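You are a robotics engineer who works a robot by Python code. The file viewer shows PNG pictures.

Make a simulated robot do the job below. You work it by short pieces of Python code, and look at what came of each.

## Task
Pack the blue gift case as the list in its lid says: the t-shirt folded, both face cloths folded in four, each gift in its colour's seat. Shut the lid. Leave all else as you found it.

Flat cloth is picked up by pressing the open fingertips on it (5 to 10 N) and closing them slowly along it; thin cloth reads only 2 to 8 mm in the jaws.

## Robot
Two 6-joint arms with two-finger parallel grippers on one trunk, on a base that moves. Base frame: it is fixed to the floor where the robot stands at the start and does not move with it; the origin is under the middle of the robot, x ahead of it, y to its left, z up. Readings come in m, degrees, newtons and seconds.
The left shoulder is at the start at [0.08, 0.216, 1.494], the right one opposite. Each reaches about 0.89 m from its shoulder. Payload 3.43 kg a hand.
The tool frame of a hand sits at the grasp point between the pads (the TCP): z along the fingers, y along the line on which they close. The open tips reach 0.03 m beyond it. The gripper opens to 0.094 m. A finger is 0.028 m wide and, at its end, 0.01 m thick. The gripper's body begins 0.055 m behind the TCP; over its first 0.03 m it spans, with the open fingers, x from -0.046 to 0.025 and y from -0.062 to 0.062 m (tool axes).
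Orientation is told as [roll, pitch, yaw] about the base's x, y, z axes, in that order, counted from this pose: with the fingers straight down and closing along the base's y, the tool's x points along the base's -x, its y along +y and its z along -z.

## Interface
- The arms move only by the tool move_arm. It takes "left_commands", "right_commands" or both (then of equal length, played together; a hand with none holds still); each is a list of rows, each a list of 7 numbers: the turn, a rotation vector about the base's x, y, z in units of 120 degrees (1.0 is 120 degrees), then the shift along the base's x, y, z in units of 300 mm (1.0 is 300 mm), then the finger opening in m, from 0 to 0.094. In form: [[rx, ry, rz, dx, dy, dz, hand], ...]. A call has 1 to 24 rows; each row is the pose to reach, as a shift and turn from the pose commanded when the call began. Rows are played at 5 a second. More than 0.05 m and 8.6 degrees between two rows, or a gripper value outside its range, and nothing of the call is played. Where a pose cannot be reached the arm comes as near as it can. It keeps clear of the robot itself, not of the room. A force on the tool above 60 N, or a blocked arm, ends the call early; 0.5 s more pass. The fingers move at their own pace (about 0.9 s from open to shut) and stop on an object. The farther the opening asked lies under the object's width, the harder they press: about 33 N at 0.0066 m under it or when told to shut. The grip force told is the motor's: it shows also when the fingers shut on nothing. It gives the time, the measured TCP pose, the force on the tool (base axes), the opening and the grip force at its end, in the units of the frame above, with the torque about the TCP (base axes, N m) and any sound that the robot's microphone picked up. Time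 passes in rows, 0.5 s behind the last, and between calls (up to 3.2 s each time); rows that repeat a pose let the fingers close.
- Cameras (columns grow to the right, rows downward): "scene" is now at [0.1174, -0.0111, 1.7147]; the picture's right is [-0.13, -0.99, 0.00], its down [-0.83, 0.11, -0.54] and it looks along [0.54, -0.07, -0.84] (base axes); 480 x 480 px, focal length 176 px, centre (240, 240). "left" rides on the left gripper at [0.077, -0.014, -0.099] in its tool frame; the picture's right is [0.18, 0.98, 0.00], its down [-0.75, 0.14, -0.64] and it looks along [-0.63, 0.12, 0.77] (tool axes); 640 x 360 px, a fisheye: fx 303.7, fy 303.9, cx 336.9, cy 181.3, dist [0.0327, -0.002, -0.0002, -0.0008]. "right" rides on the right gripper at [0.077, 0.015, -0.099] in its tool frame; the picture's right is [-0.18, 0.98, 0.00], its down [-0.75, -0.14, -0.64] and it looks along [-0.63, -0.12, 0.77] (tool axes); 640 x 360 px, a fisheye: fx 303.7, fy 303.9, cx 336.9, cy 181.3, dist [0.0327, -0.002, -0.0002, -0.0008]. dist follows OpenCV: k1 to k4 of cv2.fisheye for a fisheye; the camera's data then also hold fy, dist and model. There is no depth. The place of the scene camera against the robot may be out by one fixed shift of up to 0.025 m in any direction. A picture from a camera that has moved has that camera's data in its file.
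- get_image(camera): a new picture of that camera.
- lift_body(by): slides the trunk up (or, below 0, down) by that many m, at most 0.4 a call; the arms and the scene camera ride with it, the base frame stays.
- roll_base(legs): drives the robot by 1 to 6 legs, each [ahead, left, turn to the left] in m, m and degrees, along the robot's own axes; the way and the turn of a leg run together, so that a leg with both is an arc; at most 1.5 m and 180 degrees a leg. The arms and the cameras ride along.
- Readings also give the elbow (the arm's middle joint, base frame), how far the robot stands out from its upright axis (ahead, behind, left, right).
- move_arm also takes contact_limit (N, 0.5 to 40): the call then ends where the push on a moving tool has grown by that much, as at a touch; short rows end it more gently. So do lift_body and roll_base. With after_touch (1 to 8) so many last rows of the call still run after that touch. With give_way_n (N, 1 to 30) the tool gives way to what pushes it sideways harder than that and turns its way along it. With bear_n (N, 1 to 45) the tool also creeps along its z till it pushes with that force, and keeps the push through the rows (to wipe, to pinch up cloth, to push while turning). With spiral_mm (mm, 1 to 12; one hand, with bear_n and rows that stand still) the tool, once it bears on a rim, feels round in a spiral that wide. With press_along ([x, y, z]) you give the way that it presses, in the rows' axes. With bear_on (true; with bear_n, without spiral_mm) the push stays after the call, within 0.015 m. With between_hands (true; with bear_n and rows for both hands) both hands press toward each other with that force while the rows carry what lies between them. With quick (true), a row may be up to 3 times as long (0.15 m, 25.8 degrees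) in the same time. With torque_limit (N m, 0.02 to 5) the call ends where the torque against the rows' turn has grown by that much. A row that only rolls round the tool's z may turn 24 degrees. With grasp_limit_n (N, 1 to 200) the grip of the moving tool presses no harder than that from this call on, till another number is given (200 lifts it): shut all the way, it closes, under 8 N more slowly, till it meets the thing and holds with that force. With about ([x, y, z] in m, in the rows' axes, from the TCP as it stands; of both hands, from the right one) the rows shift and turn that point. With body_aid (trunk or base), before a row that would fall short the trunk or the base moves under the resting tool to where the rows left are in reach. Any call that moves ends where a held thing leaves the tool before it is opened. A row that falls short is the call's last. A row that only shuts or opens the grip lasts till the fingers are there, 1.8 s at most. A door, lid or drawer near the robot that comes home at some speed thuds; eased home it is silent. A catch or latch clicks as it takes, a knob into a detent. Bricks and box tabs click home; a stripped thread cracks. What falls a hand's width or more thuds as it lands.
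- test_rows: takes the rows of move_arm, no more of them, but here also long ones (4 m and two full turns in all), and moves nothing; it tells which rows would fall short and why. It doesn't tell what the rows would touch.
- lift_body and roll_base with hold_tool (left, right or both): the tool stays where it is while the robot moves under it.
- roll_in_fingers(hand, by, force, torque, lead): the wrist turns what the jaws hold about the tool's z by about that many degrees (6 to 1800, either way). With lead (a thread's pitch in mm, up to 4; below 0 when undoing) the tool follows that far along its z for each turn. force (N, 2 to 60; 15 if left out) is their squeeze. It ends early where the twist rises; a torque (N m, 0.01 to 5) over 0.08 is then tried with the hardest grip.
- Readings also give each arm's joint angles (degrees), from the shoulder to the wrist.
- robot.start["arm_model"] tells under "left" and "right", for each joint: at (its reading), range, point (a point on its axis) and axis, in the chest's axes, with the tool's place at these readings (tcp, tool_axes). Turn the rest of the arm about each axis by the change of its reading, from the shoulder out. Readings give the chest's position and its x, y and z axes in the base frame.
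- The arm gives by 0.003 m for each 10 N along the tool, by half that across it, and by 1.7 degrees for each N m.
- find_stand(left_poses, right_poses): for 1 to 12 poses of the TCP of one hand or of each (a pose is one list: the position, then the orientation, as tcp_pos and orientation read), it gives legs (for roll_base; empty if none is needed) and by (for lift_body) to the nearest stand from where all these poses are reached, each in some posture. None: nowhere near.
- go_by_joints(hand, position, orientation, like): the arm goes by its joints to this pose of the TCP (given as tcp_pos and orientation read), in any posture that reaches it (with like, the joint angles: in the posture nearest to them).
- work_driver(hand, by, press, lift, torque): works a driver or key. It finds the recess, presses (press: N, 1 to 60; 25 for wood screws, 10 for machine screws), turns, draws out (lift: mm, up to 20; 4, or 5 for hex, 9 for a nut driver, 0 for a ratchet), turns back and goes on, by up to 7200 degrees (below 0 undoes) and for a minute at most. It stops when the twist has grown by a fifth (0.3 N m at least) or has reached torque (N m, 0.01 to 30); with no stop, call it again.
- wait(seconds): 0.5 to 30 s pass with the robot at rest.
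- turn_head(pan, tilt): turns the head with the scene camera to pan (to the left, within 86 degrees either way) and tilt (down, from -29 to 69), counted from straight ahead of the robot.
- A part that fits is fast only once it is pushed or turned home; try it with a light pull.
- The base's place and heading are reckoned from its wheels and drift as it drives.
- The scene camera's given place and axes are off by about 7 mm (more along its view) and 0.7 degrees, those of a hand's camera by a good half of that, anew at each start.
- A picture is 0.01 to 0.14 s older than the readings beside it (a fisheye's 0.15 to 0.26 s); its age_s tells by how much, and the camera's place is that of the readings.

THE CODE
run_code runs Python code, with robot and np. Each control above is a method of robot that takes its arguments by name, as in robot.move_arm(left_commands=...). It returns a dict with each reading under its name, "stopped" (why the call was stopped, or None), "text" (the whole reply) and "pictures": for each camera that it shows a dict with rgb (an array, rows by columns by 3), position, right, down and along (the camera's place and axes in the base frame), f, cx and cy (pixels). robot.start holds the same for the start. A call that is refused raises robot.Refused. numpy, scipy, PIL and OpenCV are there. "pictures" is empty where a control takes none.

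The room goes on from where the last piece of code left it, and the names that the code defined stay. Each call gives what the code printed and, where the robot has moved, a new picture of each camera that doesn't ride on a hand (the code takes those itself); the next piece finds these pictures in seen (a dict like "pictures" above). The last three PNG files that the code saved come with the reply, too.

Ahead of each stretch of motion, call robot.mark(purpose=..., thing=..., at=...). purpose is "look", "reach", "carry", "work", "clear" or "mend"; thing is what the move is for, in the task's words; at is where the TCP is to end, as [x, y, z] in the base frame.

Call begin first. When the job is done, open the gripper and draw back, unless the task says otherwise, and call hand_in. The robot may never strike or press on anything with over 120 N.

Request:
begin()

```text
The code runs in /workdir/runs/start0.
t: 0.0
left_tcp_pos: [0.6013, 0.2319, 0.999]
left_orientation: [0.0, 0.1, 0.0]
left_wrist_force: [0.0, 0.0, 0.0]
left_torque: [0.0, 0.0, 0.0]
left_grip_width: 0.094
left_finger_force: 0.1
left_joint angles: [1.8, 27.9, 0.0, 71.2, 0.0, -99.2, -1.8]
left_elbow: [0.282, 0.222, 1.191]
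right_tcp_pos: [0.3917, -0.2436, 0.9999]
right_orientation: [0.0, 0.0, 0.0]
right_wrist_force: [0.0, 0.0, 0.0]
right_torque: [0.0, 0.0, 0.0]
right_grip_width: 0.094
right_finger_force: 0.1
right_joint angles: [5.1, -5.5, 0.0, 115.9, 0.0, -110.3, -5.1]
right_elbow: [0.082, -0.216, 1.129]
trunk travel left (down, up): [-0.825, 0.015]
robot x, y, heading: [0.0024, -0.0002, 0.2]
stands out: [0.65, 0.33, 0.3, 0.3]
chest position: [0.0003, -0.0, 1.4936]
chest axes: [[1.0, 0.0, -0.0002], [0.0, 1.0, 0.0], [0.0002, 0.0, 1.0]]
head pan, tilt: [-7.3, 57.2]
at 0 s; pictures: scene
```

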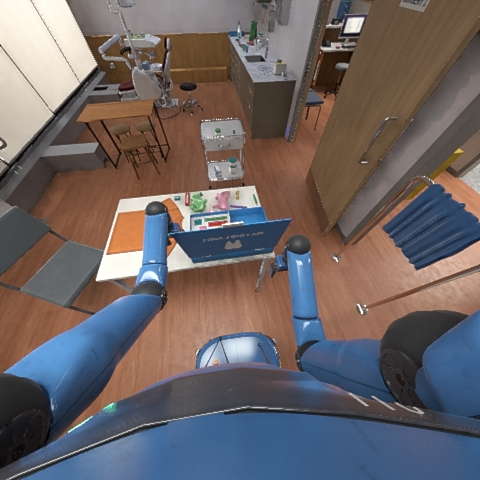

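```python
from PIL import Image
import numpy as np, json
print(robot.start.keys())
print(robot.start['arm_model'])
for c in ['scene','left','right']:
    r=robot.get_image(camera=c)
    print(r.keys())
    p=r['pictures'][c]
    print({k:v for k,v in p.items() if k!='rgb'})
    im=Image.fromarray(p['rgb'])
    if c=='scene':
        im=im.crop((80,150,320,310)).resize((1440,960),Image.LANCZOS)
    else:
        im=im.resize((1280,720),Image.LANCZOS)
    im.save(f'{c}.png')
```

```text
dict_keys(['stopped', 'text', 't', 'left_tcp_pos', 'left_orientation', 'left_wrist_force', 'left_torque', 'left_grip_width', 'left_finger_force', 'left_joint angles', 'left_elbow', 'right_tcp_pos', 'right_orientation', 'right_wrist_force', 'right_torque', 'right_grip_width', 'right_finger_force', 'right_joint angles', 'right_elbow', 'trunk travel left (down, up)', 'robot x, y, heading', 'stands out', 'chest position', 'chest axes', 'head pan, tilt', 'pictures', 'arm_model'])
{'left': {'at': [1.8, 27.89, 0.0, 71.2, 0.01, -99.17, -1.8], 'range': [[-107.0, 107.0], [-66.0, 124.0], [0.0, 0.0], [2.0, 147.0], [-164.0, 164.0], [-115.0, 115.0], [-172.0, 172.0]], 'point': [[0.0797, 0.2156, 0.1021], [0.0797, 0.2156, 0.0002], [0.1305, 0.2172, -0.0959], [0.2819, 0.222, -0.3028], [0.388, 0.2253, -0.3232], [0.6012, 0.232, -0.2891], [0.6011, 0.232, -0.3591]], 'axis': [[-0.0002, 0.0, 1.0], [0.0314, -0.9995, 0.0], [0.0, 0.0, 0.0], [0.0314, -0.9995, 0.0], [-0.9869, -0.031, -0.1581], [0.0313, -0.9995, 0.0002], [0.0012, 0.0002, 1.0]], 'slides': [False, False, False, False, False, False, False], 'tcp': [0.6009, 0.2319, -0.4941], 'tool_axes': [[-1.0, 0.0001, 0.0012], [0.0001, 1.0, -0.0002], [-0.0012, -0.0002, -1.0]]}, 'right': {'at': [5.12, -5.52, 0.0, 115.86, -0.02, -110.3, -5.09], 'range': [[-107.0, 107.0], [-66.0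, 124.0], [0.0, 0.0], [2.0, 147.0], [-164.0, 164.0], [-115.0, 115.0], [-172.0, 172.0]], 'point': [[0.0797, -0.2156, 0.1021], [0.0797, -0.2156, 0.0002], [0.0693, -0.2147, -0.108], [0.0817, -0.2158, -0.3641], [0.1894, -0.2254, -0.3634], [0.3911, -0.2435, -0.2883], [0.3912, -0.2435, -0.3583]], 'axis': [[0.0002, 0.0, -1.0], [-0.0892, -0.996, 0.0], [0.0, 0.0, 0.0], [-0.0892, -0.996, 0.0], [0.9338, -0.0836, 0.3479], [-0.0893, -0.996, 0.0003], [0.0009, -0.0004, -1.0]], 'slides': [False, False, False, False, False, False, False], 'tcp': [0.3913, -0.2436, -0.4933], 'tool_axes': [[-1.0, 0.0006, -0.0009], [0.0006, 1.0, -0.0004], [0.0009, -0.0004, -1.0]]}}
dict_keys(['stopped', 'text', 'taken', 'pictures'])
{'position': array([ 0.1174, -0.0111,  1.7147]), 'right': array([-0.1273, -0.9919,  0.    ]), 'down': array([-0.8338,  0.107 , -0.5416]), 'along': array([ 0.5372, -0.0689, -0.8406]), 'f': 175.6, 'cx': 240.0, 'cy': 240.0, 'age_s': 0.045}
dict_keys(['stopped', 'text', 'taken', 'pictures'])
{'position': array([0.5243, 0.2176, 1.0989]), 'right': array([-1.822e-01,  9.832e-01,  2.000e-04]), 'down': array([0.7547, 0.1397, 0.641 ]), 'along': array([ 0.6302,  0.1169, -0.7675]), 'f': 303.7, 'cx': 336.9, 'cy': 181.3, 'fy': 303.9, 'dist': array([ 0.0327, -0.002 , -0.0002, -0.0008]), 'model': 'fisheye', 'age_s': 0.243}
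dict_keys(['stopped', 'text', 'taken', 'pictures'])
{'position': array([ 0.3146, -0.229 ,  1.0988]), 'right': array([ 1.867e-01,  9.824e-01, -1.000e-04]), 'down': array([ 0.7529, -0.143 ,  0.6424]), 'along': array([ 0.6311, -0.12  , -0.7664]), 'f': 303.7, 'cx': 336.9, 'cy': 181.3, 'fy': 303.9, 'dist': array([ 0.0327, -0.002 , -0.0002, -0.0008]), 'model': 'fisheye', 'age_s': 0.242}
at 0 s; pictures: scene.png, left.png, right.png
```

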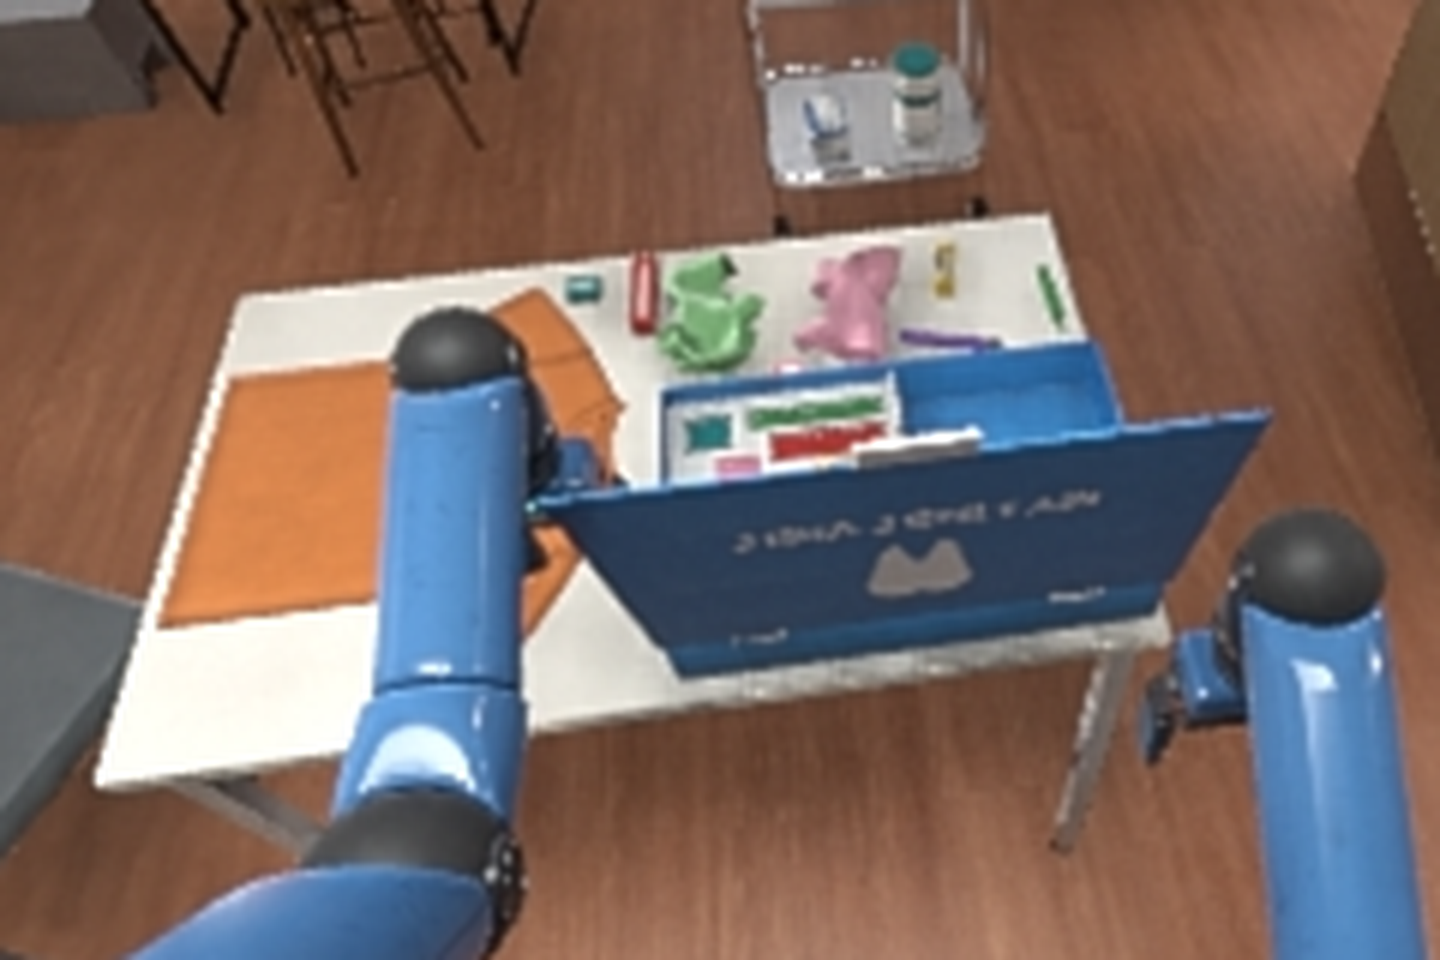

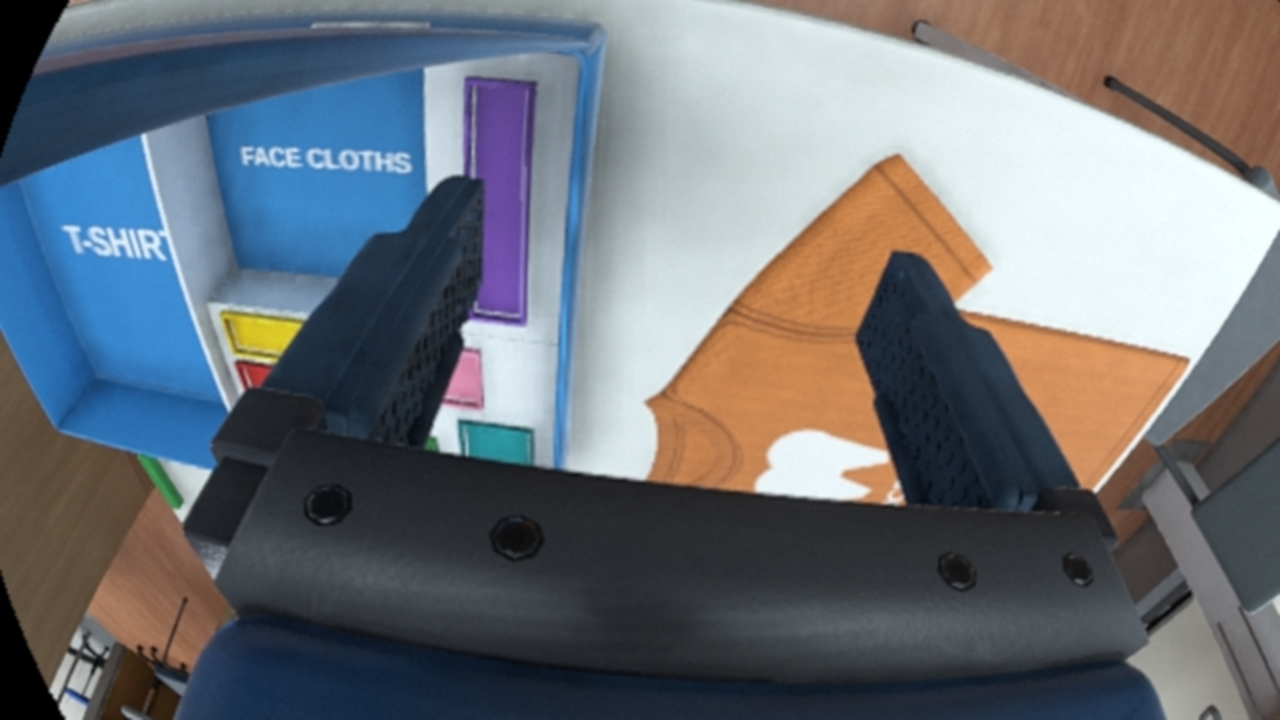

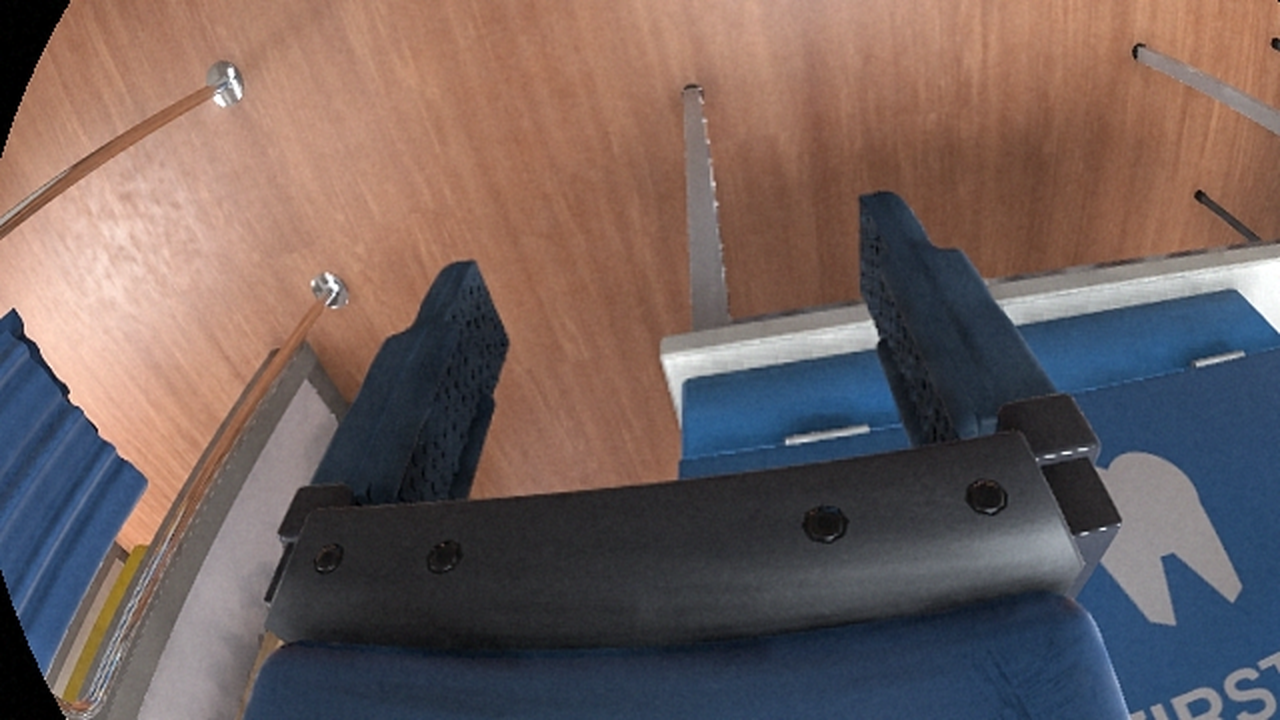

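```python
import cv2
from PIL import ImageDraw
def ray(p,u,v):
    if p.get('model')=='fisheye':
        x=(u-p['cx'])/p['f']; y=(v-p['cy'])/p['fy']
        td=np.hypot(x,y); th=td; k=p['dist']
        for _ in range(20):
            th=td/(1+k[0]*th**2+k[1]*th**4+k[2]*th**6+k[3]*th**8)
        s=np.sin(th)/max(td,1e-9)
        d=np.array([x*s,y*s,np.cos(th)])
    else:
        d=np.array([(u-p['cx'])/p['f'],(v-p['cy'])/p['f'],1.0])
    w=d[0]*np.array(p['right'])+d[1]*np.array(p['down'])+d[2]*np.array(p['along'])
    return w/np.linalg.norm(w)
def onz(p,u,v,z):
    d=ray(p,u,v); o=np.array(p['position']); return o+d*(z-o[2])/d[2]
def proj(p,P):
    P=np.asarray(P,float); q=P-np.array(p['position'])
    x=q@np.array(p['right']); y=q@np.array(p['down']); z=q@np.array(p['along'])
    if p.get('model')=='fisheye':
        r=np.hypot(x,y); th=np.arctan2(r,z); k=p['dist']
        td=th*(1+k[0]*th**2+k[1]*th**4+k[2]*th**6+k[3]*th**8)
        s=td/np.maximum(r,1e-9)
        return np.stack([p['cx']+p['f']*x*s,p['cy']+p['fy']*y*s],-1)
    zz=np.where(z>1e-3,z,np.nan)
    return np.stack([p['cx']+p['f']*x/zz,p['cy']+p['f']*y/zz],-1)
def tri(obs):
    A=np.zeros((3,3));b=np.zeros(3)
    for p,u,v in obs:
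        d=ray(p,u,v);M=np.eye(3)-np.outer(d,d);A+=M;b+=M@np.array(p['position'])
    X=np.linalg.solve(A,b)
    res=[np.linalg.norm(np.cross(X-np.array(p['position']),ray(p,u,v))) for p,u,v in obs]
    return X.round(4),np.round(res,4)
def pic(c): return robot.get_image(camera=c)['pictures'][c]
S0=pic('scene');L0=pic('left');R0=pic('right')
sc=lambda u,v:(80+u/6-0.5,150+v/6-0.5)
print('table near right',tri([(S0,*sc(1170,628)),(R0,661/2,340/2)]))
print('sleeve/neck',tri([(S0,*sc(622,405)),(L0,645/2,403/2)]))
print('hem corner',tri([(S0,*sc(160,627)),(L0,1189/2,359/2)]))
print('leg foot',tri([(S0,*sc(1062,850)),(R0,692/2,90/2)]))
print('case corner',tri([(S0,*sc(1095,343)),(L0,60/2,430/2)]))
for n,uv in dict(nl=(97,785),nr=(1170,628),fr=(1050,214),fl=(240,296)).items(): print(n,onz(S0,*sc(*uv),0.75))
def topview(p,z,x0,x1,y0,y1,res,name=None,grid=0.1):
    xs=np.arange(x1,x0,-res); ys=np.arange(y1,y0,-res)
    X,Y=np.meshgrid(xs,ys,indexing='ij')
    uv=proj(p,np.stack([X,Y,np.full_like(X,z)],-1))
    uv=np.nan_to_num(uv,nan=-10).astype(np.float32)
    im=cv2.remap(p['rgb'],uv[...,0],uv[...,1],cv2.INTER_CUBIC)
    im=Image.fromarray(im); d=ImageDraw.Draw(im,'RGBA')
    if grid:
        for x in np.arange(np.ceil(x0/grid)*grid,x1,grid):
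            r=(x1-x)/res; d.line([(0,r),(len(ys),r)],fill=(255,255,0,90)); d.text((2,r),f'{x:.2f}',fill=(0,0,0))
        for y in np.arange(np.ceil(y0/grid)*grid,y1,grid):
            c=(y1-y)/res; d.line([(c,0),(c,len(xs))],fill=(255,255,0,90)); d.text((c+2,2),f'{y:.2f}',fill=(0,0,0))
    if name: im.save(name)
    return im
topview(S0,0,-0.3,3.7,-2,2.4,0.004,'floor.png',0.5)
Image.fromarray(S0['rgb']).crop((0,0,480,340)).resize((1440,1020),Image.LANCZOS).save('scene.png')
```

```text
table near right (array([ 0.6346, -0.3048,  0.6811]), array([0.0048, 0.0048]))
sleeve/neck (array([0.9202, 0.2688, 0.7482]), array([0.0462, 0.0462]))
hem corner (array([0.7104, 0.7225, 0.777 ]), array([0.0079, 0.0079]))
leg foot (array([ 0.6308, -0.2513, -0.1126]), array([0.0032, 0.0032]))
case corner (array([ 0.8924, -0.2568,  0.8671]), array([0.0044, 0.0044]))
nl [0.56757931 0.75962356 0.75      ]
nr [ 0.60277732 -0.2894451   0.75      ]
fr [ 1.24814357 -0.27576137  0.75      ]
fl [1.22592908 0.78198028 0.75      ]
at 0 s; pictures: floor.png, scene.png
```

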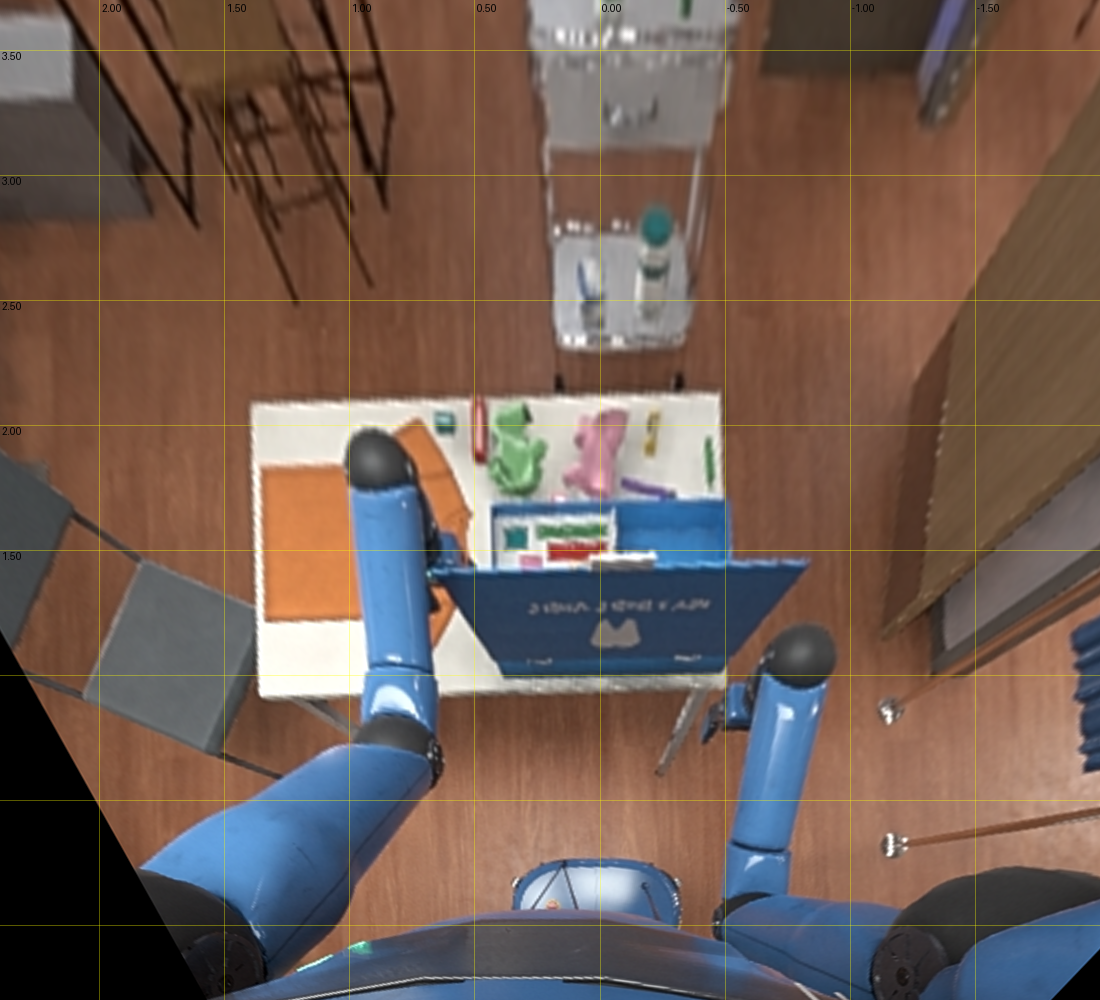

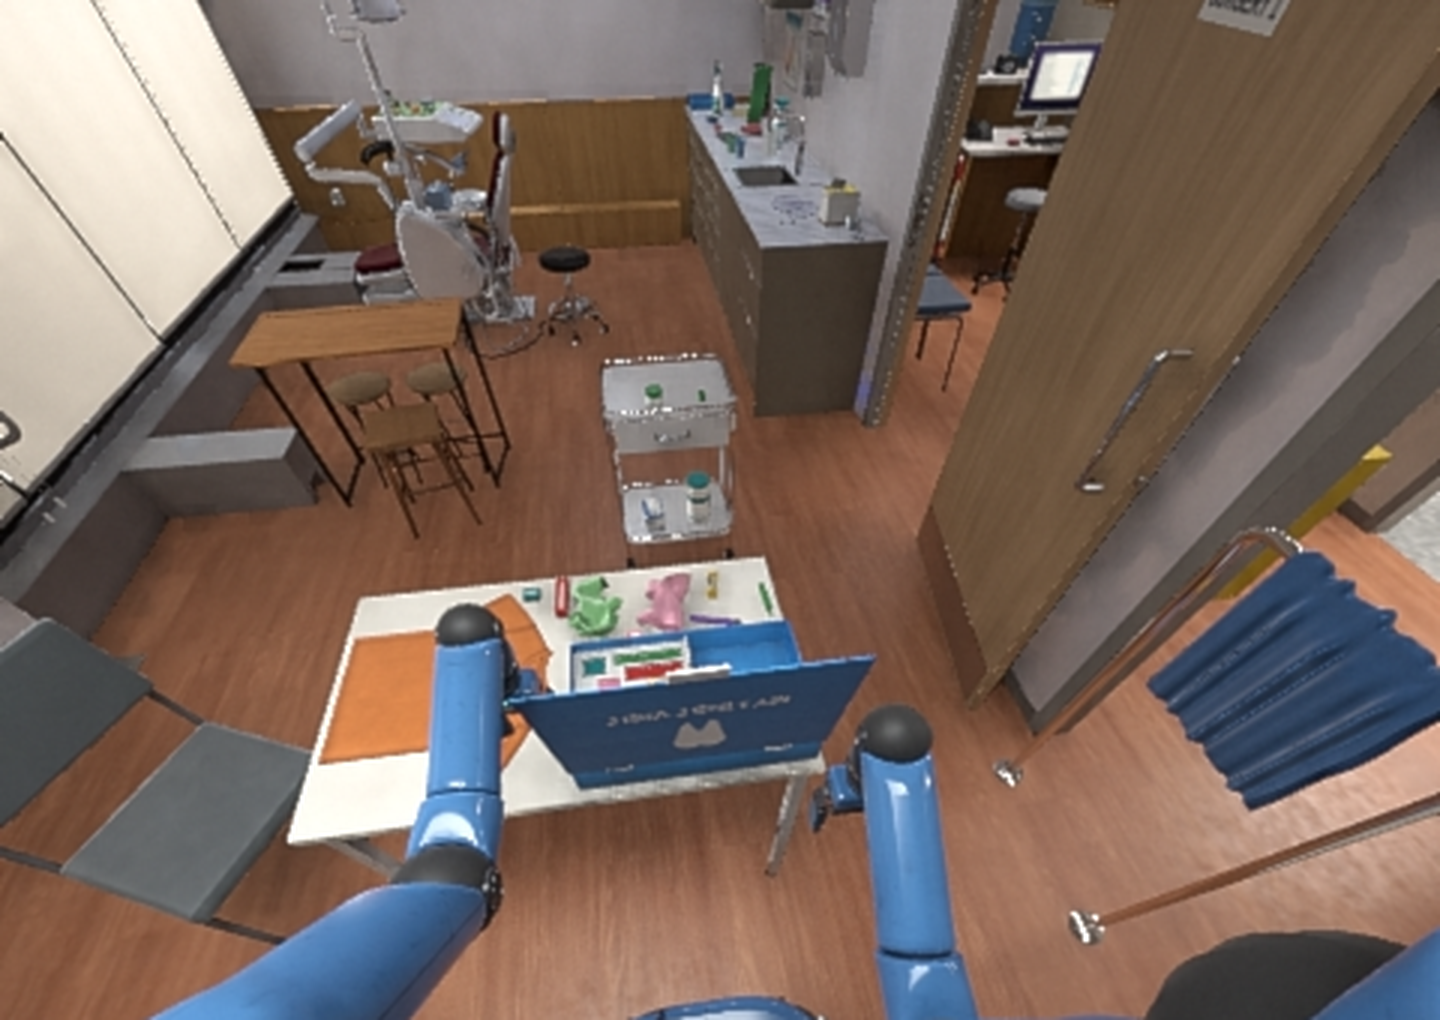

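```python
from scipy.spatial.transform import Rotation as Rot, Slerp
from scipy.interpolate import CubicSpline
R_DOWN=np.diag([-1.,1.,-1.])
def Rof(o): return Rot.from_euler('xyz',o,degrees=True).as_matrix()@R_DOWN
def oof(R): return Rot.from_matrix(R@R_DOWN.T).as_euler('xyz',degrees=True)
ST=dict(robot.start)
def upd(r):
    for k,v in r.items():
        if k not in('pictures',): ST[k]=v
    return r
def brief(r,h=('left','right')):
    print('t',r.get('t'),'stopped:',r.get('stopped'))
    for s in h:
        if s+'_tcp_pos' in r:
            print(' ',s,r[s+'_tcp_pos'],r[s+'_orientation'],'F',r[s+'_wrist_force'],'w',r[s+'_grip_width'],'ff',r[s+'_finger_force'])
p0=np.array(ST['left_tcp_pos'])
way=np.array([p0,[0.60,0.30,1.02],[0.55,0.36,1.03],[0.45,0.35,1.02],[0.39,0.245,1.0]])
s=np.r_[0,np.cumsum(np.linalg.norm(np.diff(way,axis=0),axis=1))]
cs=CubicSpline(s,way); pts=cs(np.linspace(0,s[-1],11)[1:])
rows=[[0,0,0,*((q-p0)/0.3),0.094] for q in pts]
print(pts.round(3))
print(robot.test_rows(left_commands=rows)['text'])
robot.mark(purpose='clear',thing='lid of the gift case',at=[0.39,0.245,1.0])
r=upd(robot.move_arm(left_commands=rows)); print(r['text'])
L1=pic('left')
robot.mark(purpose='look',thing='way round the table',at=[0.39,0.245,1.0])
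r=upd(robot.turn_head(pan=-50,tilt=55)); print(r['text'])
S1=pic('scene')
topview(S1,0,-0.8,2.8,-2,1,0.0035,'floor.png',0.25)
Image.fromarray(L1['rgb']).resize((1280,720),Image.LANCZOS).save('left.png')
```

```text
[[0.607 0.266 1.011]
 [0.599 0.303 1.021]
 [0.579 0.337 1.027]
 [0.551 0.36  1.03 ]
 [0.515 0.368 1.029]
 [0.477 0.362 1.024]
 [0.44  0.344 1.018]
 [0.411 0.317 1.011]
 [0.392 0.283 1.005]
 [0.39  0.245 1.   ]]
every row is in reach
t: 3.2
left_tcp_pos: [0.3897, 0.2451, 1.001]
left_orientation: [0.0, 0.1, 0.0]
left_wrist_force: [0.3, 0.2, -0.8]
left_torque: [-0.13, 0.26, 0.11]
left_grip_width: 0.094
left_finger_force: 0.0
left_joint angles: [5.5, -5.7, 0.0, 116.3, 0.0, -110.6, -5.5]
left_elbow: [0.081, 0.216, 1.129]
right_tcp_pos: [0.3919, -0.2437, 0.9996]
right_orientation: [0.0, 0.0, 0.0]
right_wrist_force: [0.1, -0.9, -0.8]
right_torque: [0.09, -0.01, 0.02]
right_grip_width: 0.094
right_finger_force: 0.1
right_joint angles: [5.1, -5.5, 0.0, 115.8, 0.0, -110.3, -5.1]
right_elbow: [0.082, -0.216, 1.129]
left joints allow a turn about the tool's z of: [160.0, -170.0]
trunk travel left (down, up): [-0.825, 0.015]
robot x, y, heading: [0.0024, -0.0002, 0.2]
stands out: [0.44, 0.33, 0.31, 0.31]
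chest position: [0.0003, -0.0002, 1.4936]
chest axes: [[1.0, 0.0, -0.0002], [0.0, 1.0, 0.0001], [0.0002, -0.0001, 1.0]]
head pan, tilt: [-7.3, 57.2]
t: 4.7
left_tcp_pos: [0.3896, 0.2452, 1.0009]
left_orientation: [0.0, 0.1, 0.0]
left_wrist_force: [0.3, 0.1, -0.9]
left_torque: [-0.12, 0.26, 0.1]
left_grip_width: 0.094
left_finger_force: 0.1
left_joint angles: [5.5, -5.7, 0.0, 116.2, 0.0, -110.6, -5.5]
left_elbow: [0.081, 0.216, 1.129]
right_tcp_pos: [0.3919, -0.2436, 0.9996]
right_orientation: [0.0, 0.0, 0.0]
right_wrist_force: [0.0, -0.8, -0.8]
right_torque: [0.07, -0.01, 0.03]
right_grip_width: 0.094
right_finger_force: 0.0
right_joint angles: [5.1, -5.5, 0.0, 115.8, 0.0, -110.3, -5.1]
right_elbow: [0.082, -0.216, 1.129]
trunk travel left (down, up): [-0.825, 0.015]
robot x, y, heading: [0.0024, -0.0002, 0.2]
stands out: [0.44, 0.33, 0.31, 0.3]
chest position: [0.0002, -0.0, 1.4936]
chest axes: [[1.0, 0.0, -0.0001], [0.0, 1.0, 0.0], [0.0001, 0.0, 1.0]]
head pan, tilt: [-49.9, 55.1]
at 5 s; pictures: scene, floor.png, left.png
```

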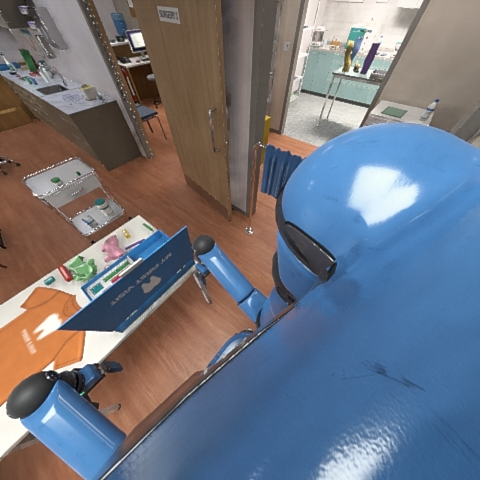

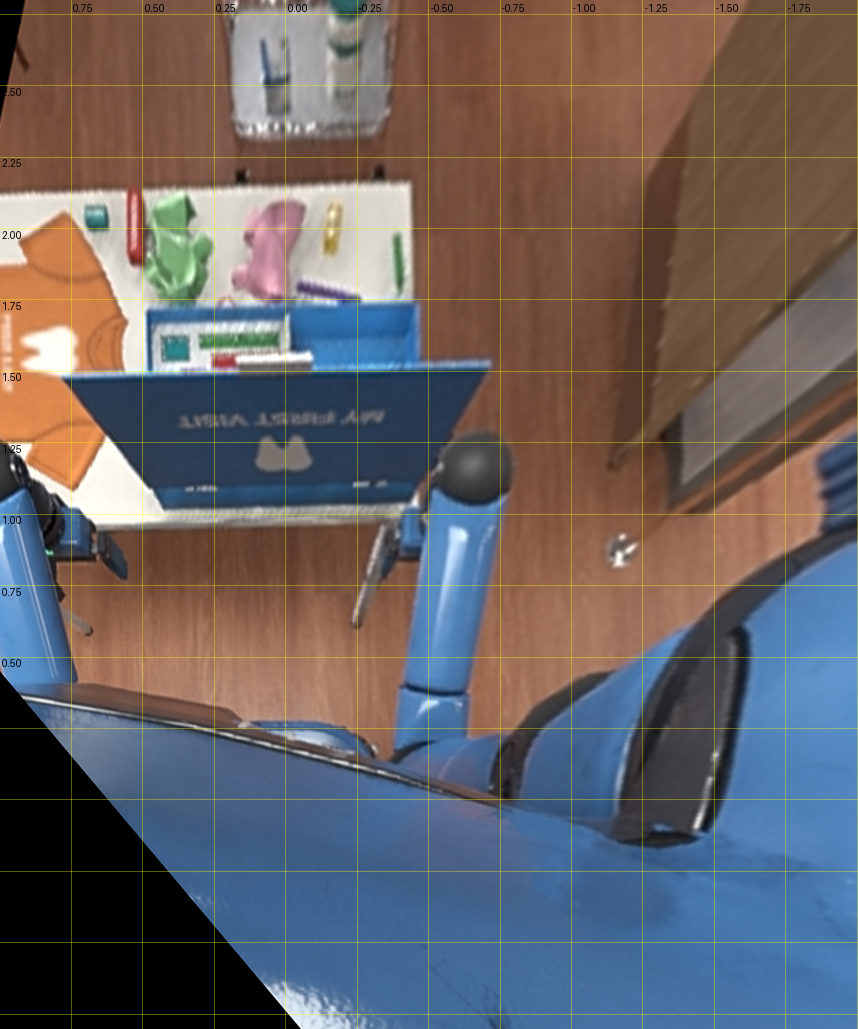

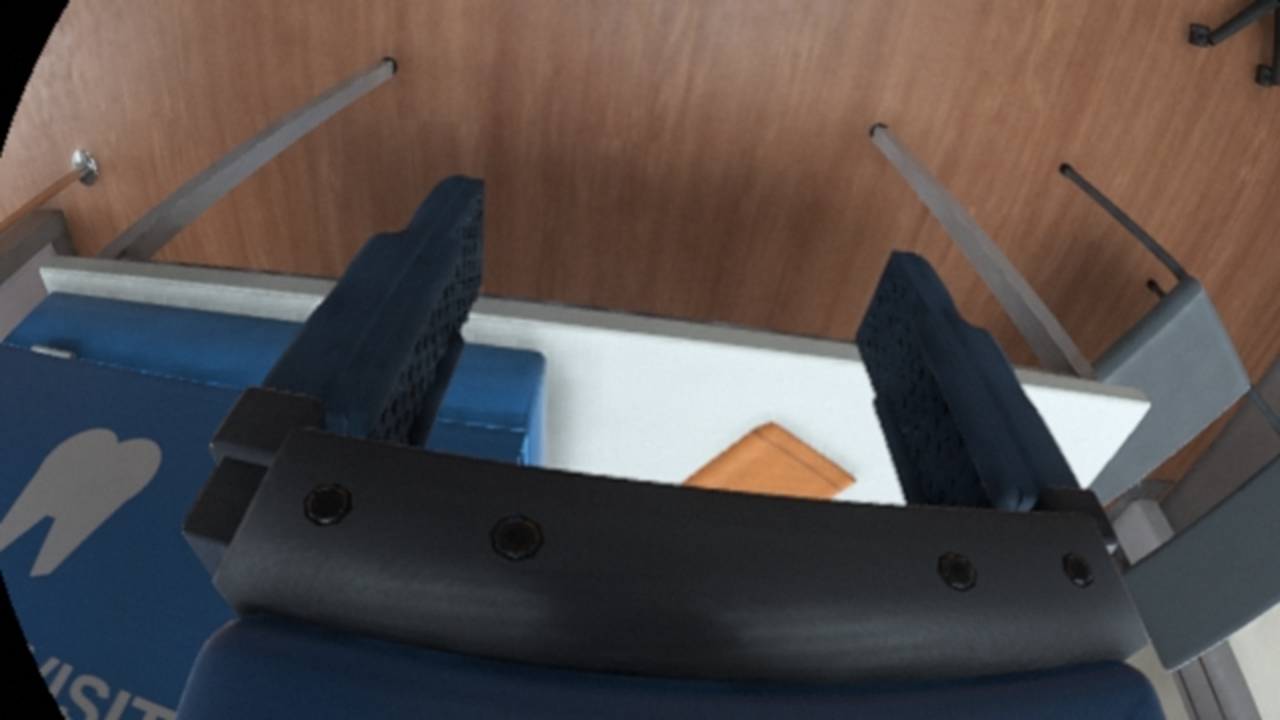

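```python
h=lambda u,v:(u/2-0.25,v/2-0.25)
print('sleeve',tri([(L0,*h(900,153)),(L1,*h(772,422))]))
print('sleeve2',tri([(L0,*h(992,268)),(L1,*h(855,481))]))
print('table corner',tri([(R0,*h(662,355)),(L1,*h(40,270))]))
print('foot',tri([(R0,*h(692,90)),(L1,*h(390,66))]))
print('case corner',tri([(R0,*h(1238,290)),(L1,*h(545,352))]))
print('curtain foot',onz(R0,*h(228,83),0.02),onz(R0,*h(328,290),0.02),onz(L1,*h(85,165),0.02))
print('table left corner',onz(L1,*h(1151,402),0.76))
im=Image.fromarray(S1['rgb']).crop((130,60,310,300)).resize((900,1200),Image.LANCZOS); im.save('scene.png')
print({k:v for k,v in S1.items() if k!='rgb'})
print('handle',tri([(S0,1085/3,487/3),(S1,212,150)]),tri([(S0,1160/3,352/3),(S1,210,110)]))
topview(S1,0.76,0.45,1.35,-0.4,0.9,0.001,'top.png',0.1)
```

```text
sleeve (array([0.6074, 0.3576, 0.7929]), array([0., 0.]))
sleeve2 (array([0.6617, 0.4466, 0.794 ]), array([0.0001, 0.0001]))
table corner (array([ 0.5656, -0.2848,  0.7862]), array([0.0016, 0.0016]))
foot (array([ 0.5991, -0.2503,  0.0067]), array([0.0033, 0.0033]))
case corner (array([0.5821, 0.1907, 0.7829]), array([0.0016, 0.0016]))
curtain foot [ 0.31237169 -1.14377866  0.02      ] [ 0.83499635 -1.14747984  0.02      ] [ 0.83837271 -1.15255465  0.02      ]
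table left corner [0.55669677 0.74638133 0.76      ]
{'position': array([ 0.0888, -0.0695,  1.7181]), 'right': array([-7.65e-01, -6.44e-01,  1.00e-04]), 'down': array([-0.5281,  0.6272, -0.5724]), 'along': array([ 0.3686, -0.438 , -0.8199]), 'f': 175.6, 'cx': 240.0, 'cy': 240.0, 'age_s': 0.023}
handle (array([ 0.8101, -0.6917,  1.2124]), array([0.006, 0.006])) (array([ 1.3329, -1.1769,  1.1623]), array([0.002, 0.002]))
at 5 s; pictures: scene.png, top.png
```

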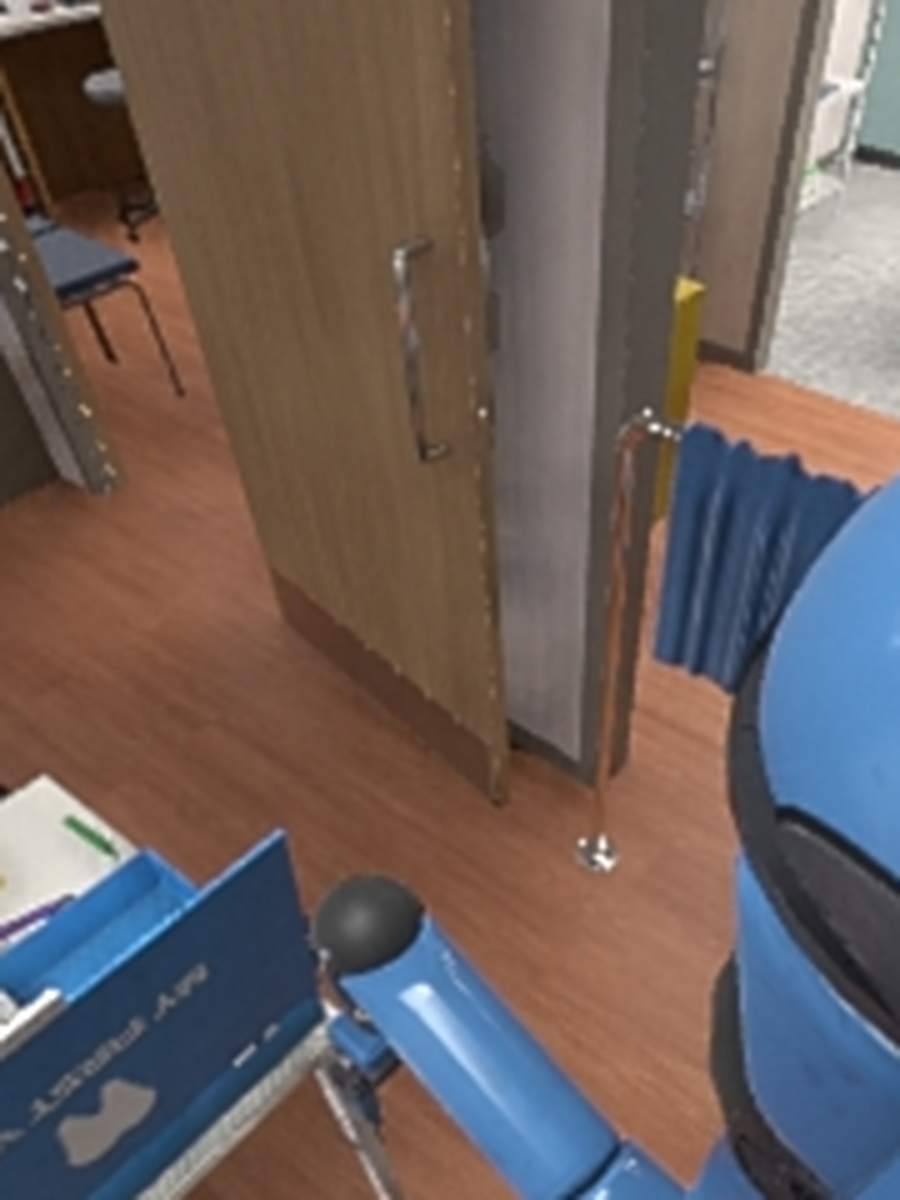

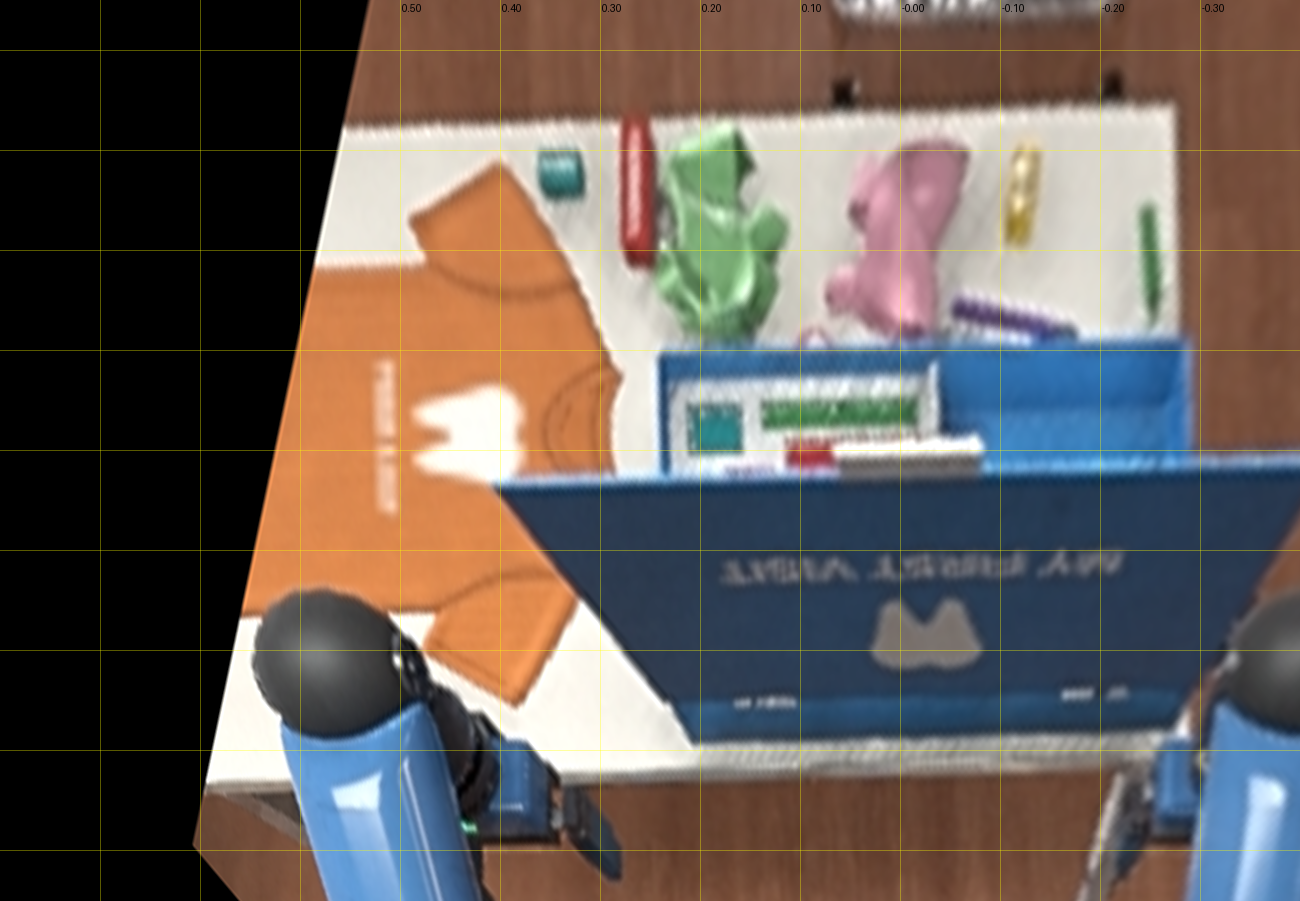

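```python
robot.mark(purpose='reach',thing='front of the gift case',at=[1.72,-0.44,1.0])
r=upd(robot.turn_head(pan=0,tilt=52))
r=upd(robot.roll_base(legs=[[0.03,-0.69,0],[1.3,0,0]])); print(r['text'])
S2=pic('scene');L2=pic('left');R2=pic('right')
topview(S2,0,0.8,3.8,-2,1.5,0.0035,'floor.png',0.25)
Image.fromarray(L2['rgb']).resize((1280,720),Image.LANCZOS).save('left.png')
```

```text
t: 20.9
left_tcp_pos: [1.7599, -0.5111, 1.0011]
left_orientation: [0.0, 0.1, -2.5]
left_wrist_force: [-0.7, 0.6, 0.8]
left_torque: [-0.12, -0.12, 0.03]
left_grip_width: 0.094
left_finger_force: 0.0
left_joint angles: [5.4, -5.6, 0.0, 116.2, 0.0, -110.7, -5.4]
left_elbow: [1.45, -0.527, 1.129]
right_tcp_pos: [1.7407, -0.999, 0.9997]
right_orientation: [0.0, 0.0, -2.5]
right_wrist_force: [0.6, -2.3, -0.3]
right_torque: [-0.04, 0.18, -0.07]
right_grip_width: 0.094
right_finger_force: 0.1
right_joint angles: [5.1, -5.5, 0.0, 115.8, 0.0, -110.3, -5.1]
right_elbow: [1.432, -0.958, 1.129]
trunk travel left (down, up): [-0.825, 0.015]
robot x, y, heading: [1.3572, -0.7361, -2.2]
stands out: [0.44, 0.38, 0.31, 0.3]
chest position: [1.3603, -0.7389, 1.4936]
chest axes: [[0.9991, -0.0429, -0.0008], [0.0429, 0.9991, 0.0], [0.0008, 0.0, 1.0]]
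head pan, tilt: [0.1, 51.9]
at 21 s; pictures: scene, floor.png, left.png
```

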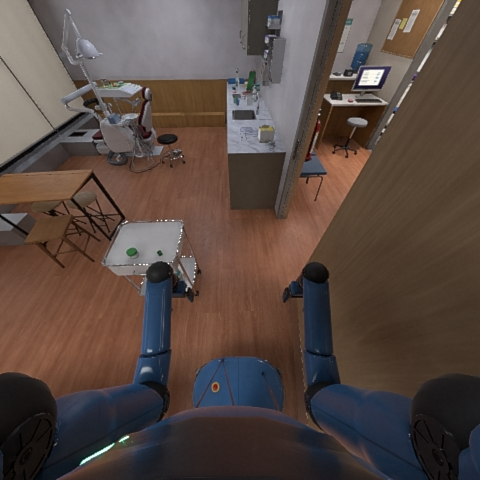

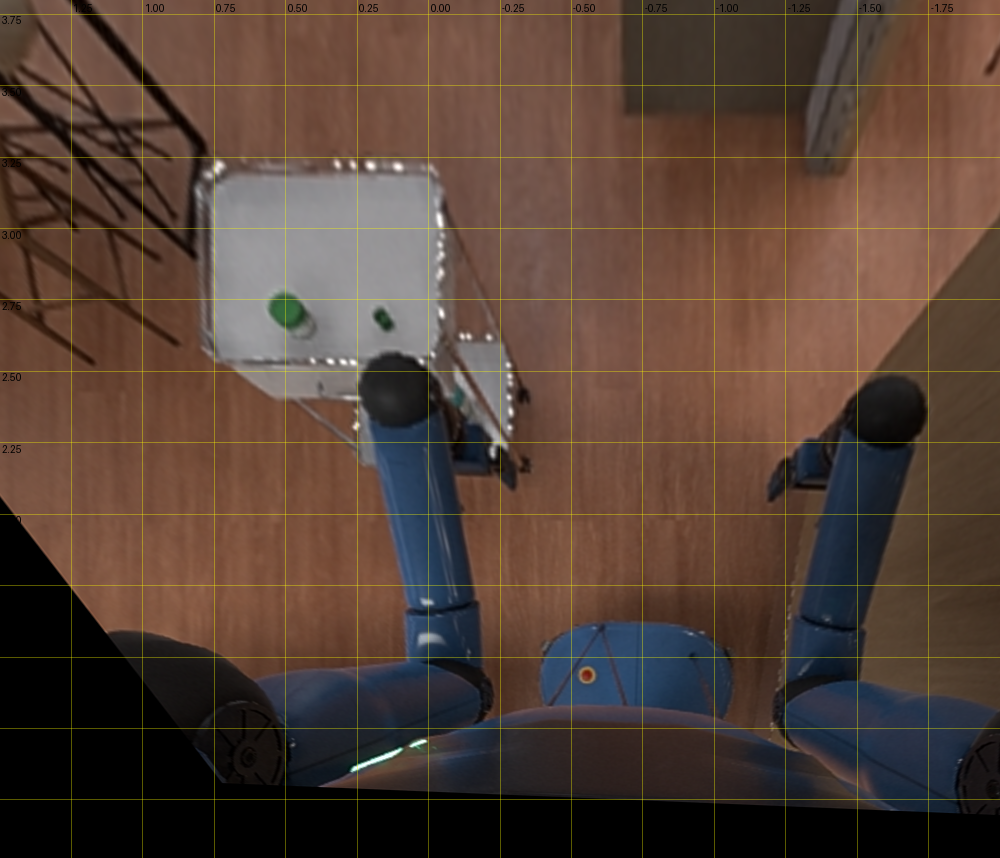

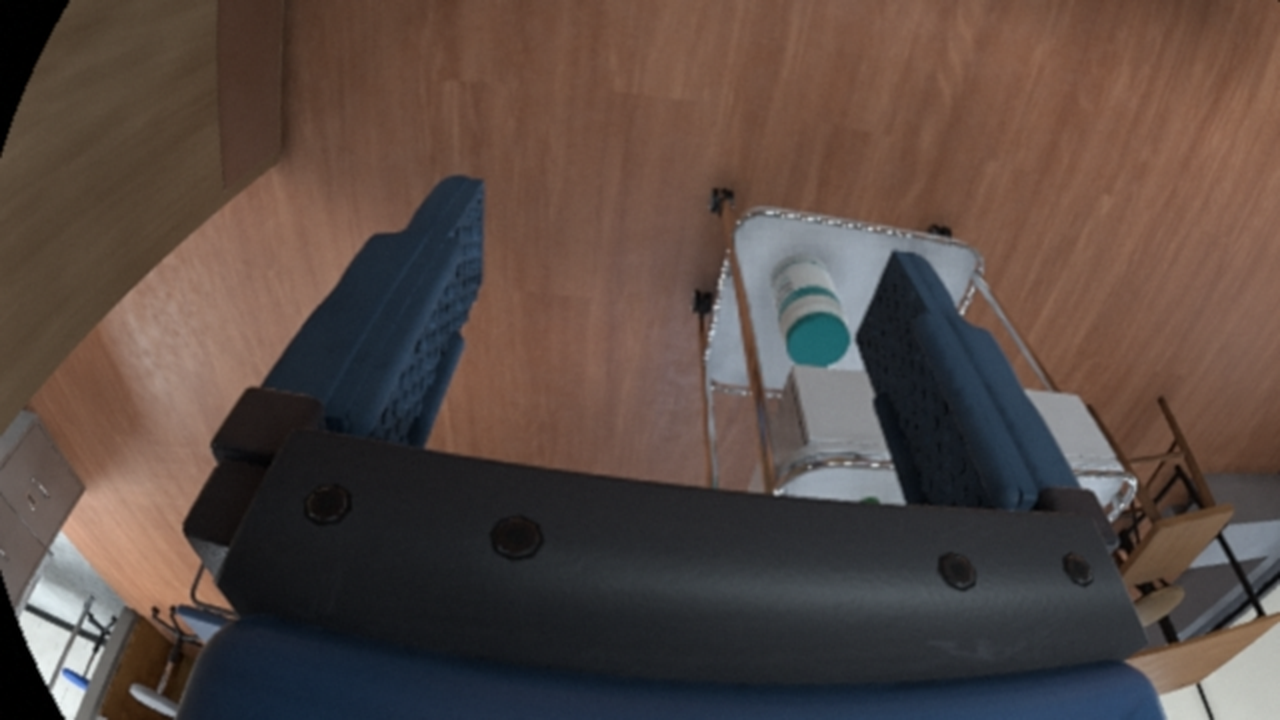

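```python
robot.mark(purpose='reach',thing='front of the gift case',at=[1.7,-0.3,1.0])
r=upd(robot.roll_base(legs=[[0.22,0.03,35]])); print(r['stopped'],r['robot x, y, heading'],r['stands out'])
S3=pic('scene')
topview(S3,0,0.8,3.8,-2,1.5,0.0035,'floor.png',0.25)
```

```text
None [1.5684, -0.6518, 31.8] [0.44, 0.38, 0.37, 0.35]
at 24 s; pictures: scene, floor.png
```

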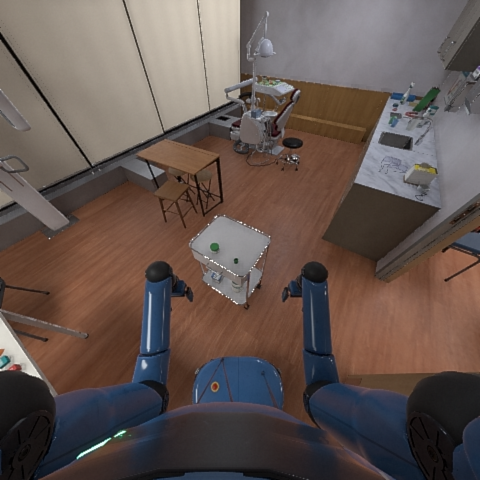

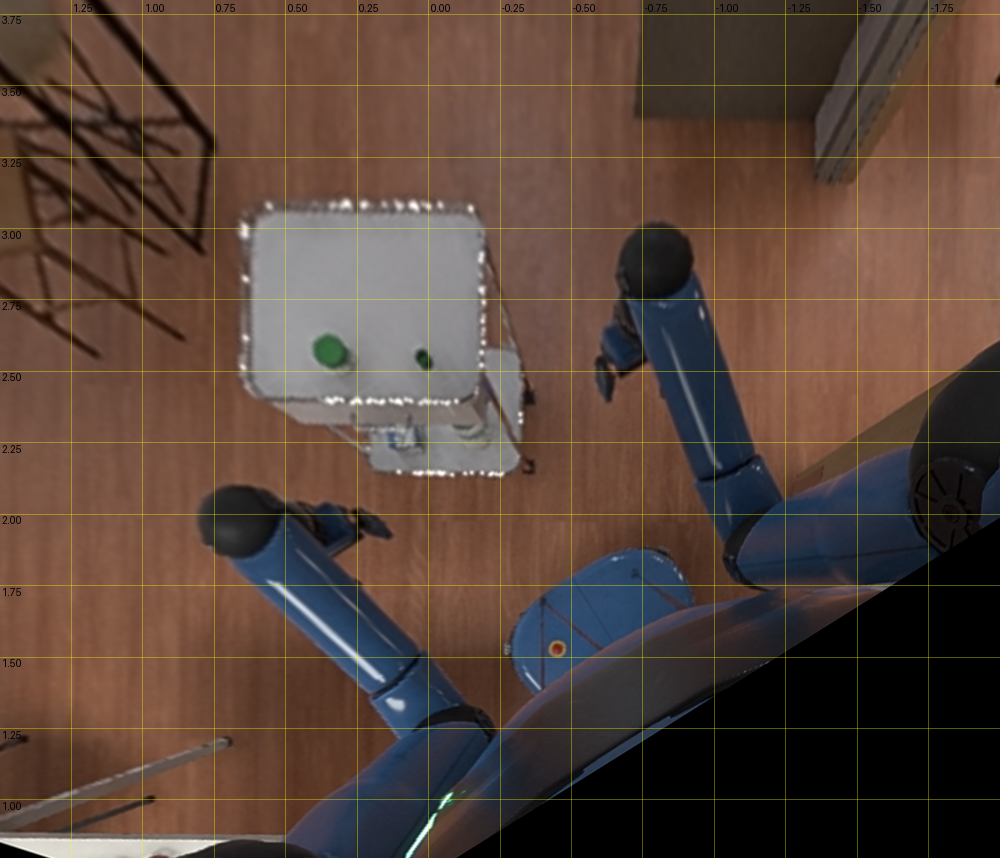

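```python
def leg_to(cur,tgt):
    th=np.radians((tgt[2]-cur[2]+180)%360-180); a=np.radians(cur[2])
    d=np.array([[np.cos(a),np.sin(a)],[-np.sin(a),np.cos(a)]])@(np.array(tgt[:2])-np.array(cur[:2]))
    if abs(th)>1e-4:
        V=np.array([[np.sin(th),-(1-np.cos(th))],[1-np.cos(th),np.sin(th)]])/th
        d=np.linalg.solve(V,d)
    return [float(d[0]),float(d[1]),float(np.degrees(th))]
cur=ST['robot x, y, heading']
A=[1.60,-0.33,92];B=[1.565,-0.12,135];C=[1.56,0.10,180]
legs=[leg_to(cur,A),leg_to(A,B),leg_to(B,C)];print(legs)
robot.mark(purpose='reach',thing='front of the gift case',at=[1.17,-0.14,1.0])
r=upd(robot.roll_base(legs=legs)); print(r['text'])
S4=pic('scene');L4=pic('left');R4=pic('right')
Image.fromarray(S4['rgb']).crop((90,100,390,300)).resize((1500,1000),Image.LANCZOS).save('scene.png')
Image.fromarray(L4['rgb']).rotate(180).resize((1280,720),Image.LANCZOS).save('left.png')
Image.fromarray(R4['rgb']).rotate(180).resize((1280,720),Image.LANCZOS).save('right.png')
```

```text
[[0.312950054724511, 0.12957485709998048, 60.199999999999996], [0.21146676121750604, -0.0528723149921277, 43.0], [0.09113409521856186, -0.20660958336458077, 45.0]]
t: 31.0
left_tcp_pos: [1.1613, -0.1052, 1.0013]
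left_orientation: [-0.1, 0.1, 176.7]
left_wrist_force: [0.5, -2.1, 0.2]
left_torque: [0.18, 0.08, 0.11]
left_grip_width: 0.094
left_finger_force: 0.0
left_joint angles: [5.4, -5.6, 0.0, 116.2, 0.0, -110.7, -5.4]
left_elbow: [1.471, -0.093, 1.129]
right_tcp_pos: [1.1872, 0.3825, 1.0004]
right_orientation: [-0.1, 0.0, 176.7]
right_wrist_force: [0.0, 1.3, -1.1]
right_torque: [0.01, -0.11, 0.03]
right_grip_width: 0.094
right_finger_force: 0.2
right_joint angles: [5.1, -5.5, 0.0, 115.8, 0.0, -110.3, -5.1]
right_elbow: [1.494, 0.338, 1.129]
trunk travel left (down, up): [-0.825, 0.015]
robot x, y, heading: [1.5653, 0.1176, 177.1]
stands out: [0.44, 0.41, 0.36, 0.38]
chest position: [1.5645, 0.1166, 1.4936]
chest axes: [[-0.9984, 0.0566, 0.0005], [-0.0566, -0.9984, -0.001], [0.0004, -0.0011, 1.0]]
head pan, tilt: [0.1, 51.9]
at 31 s; pictures: scene, scene.png, left.png, right.png
```

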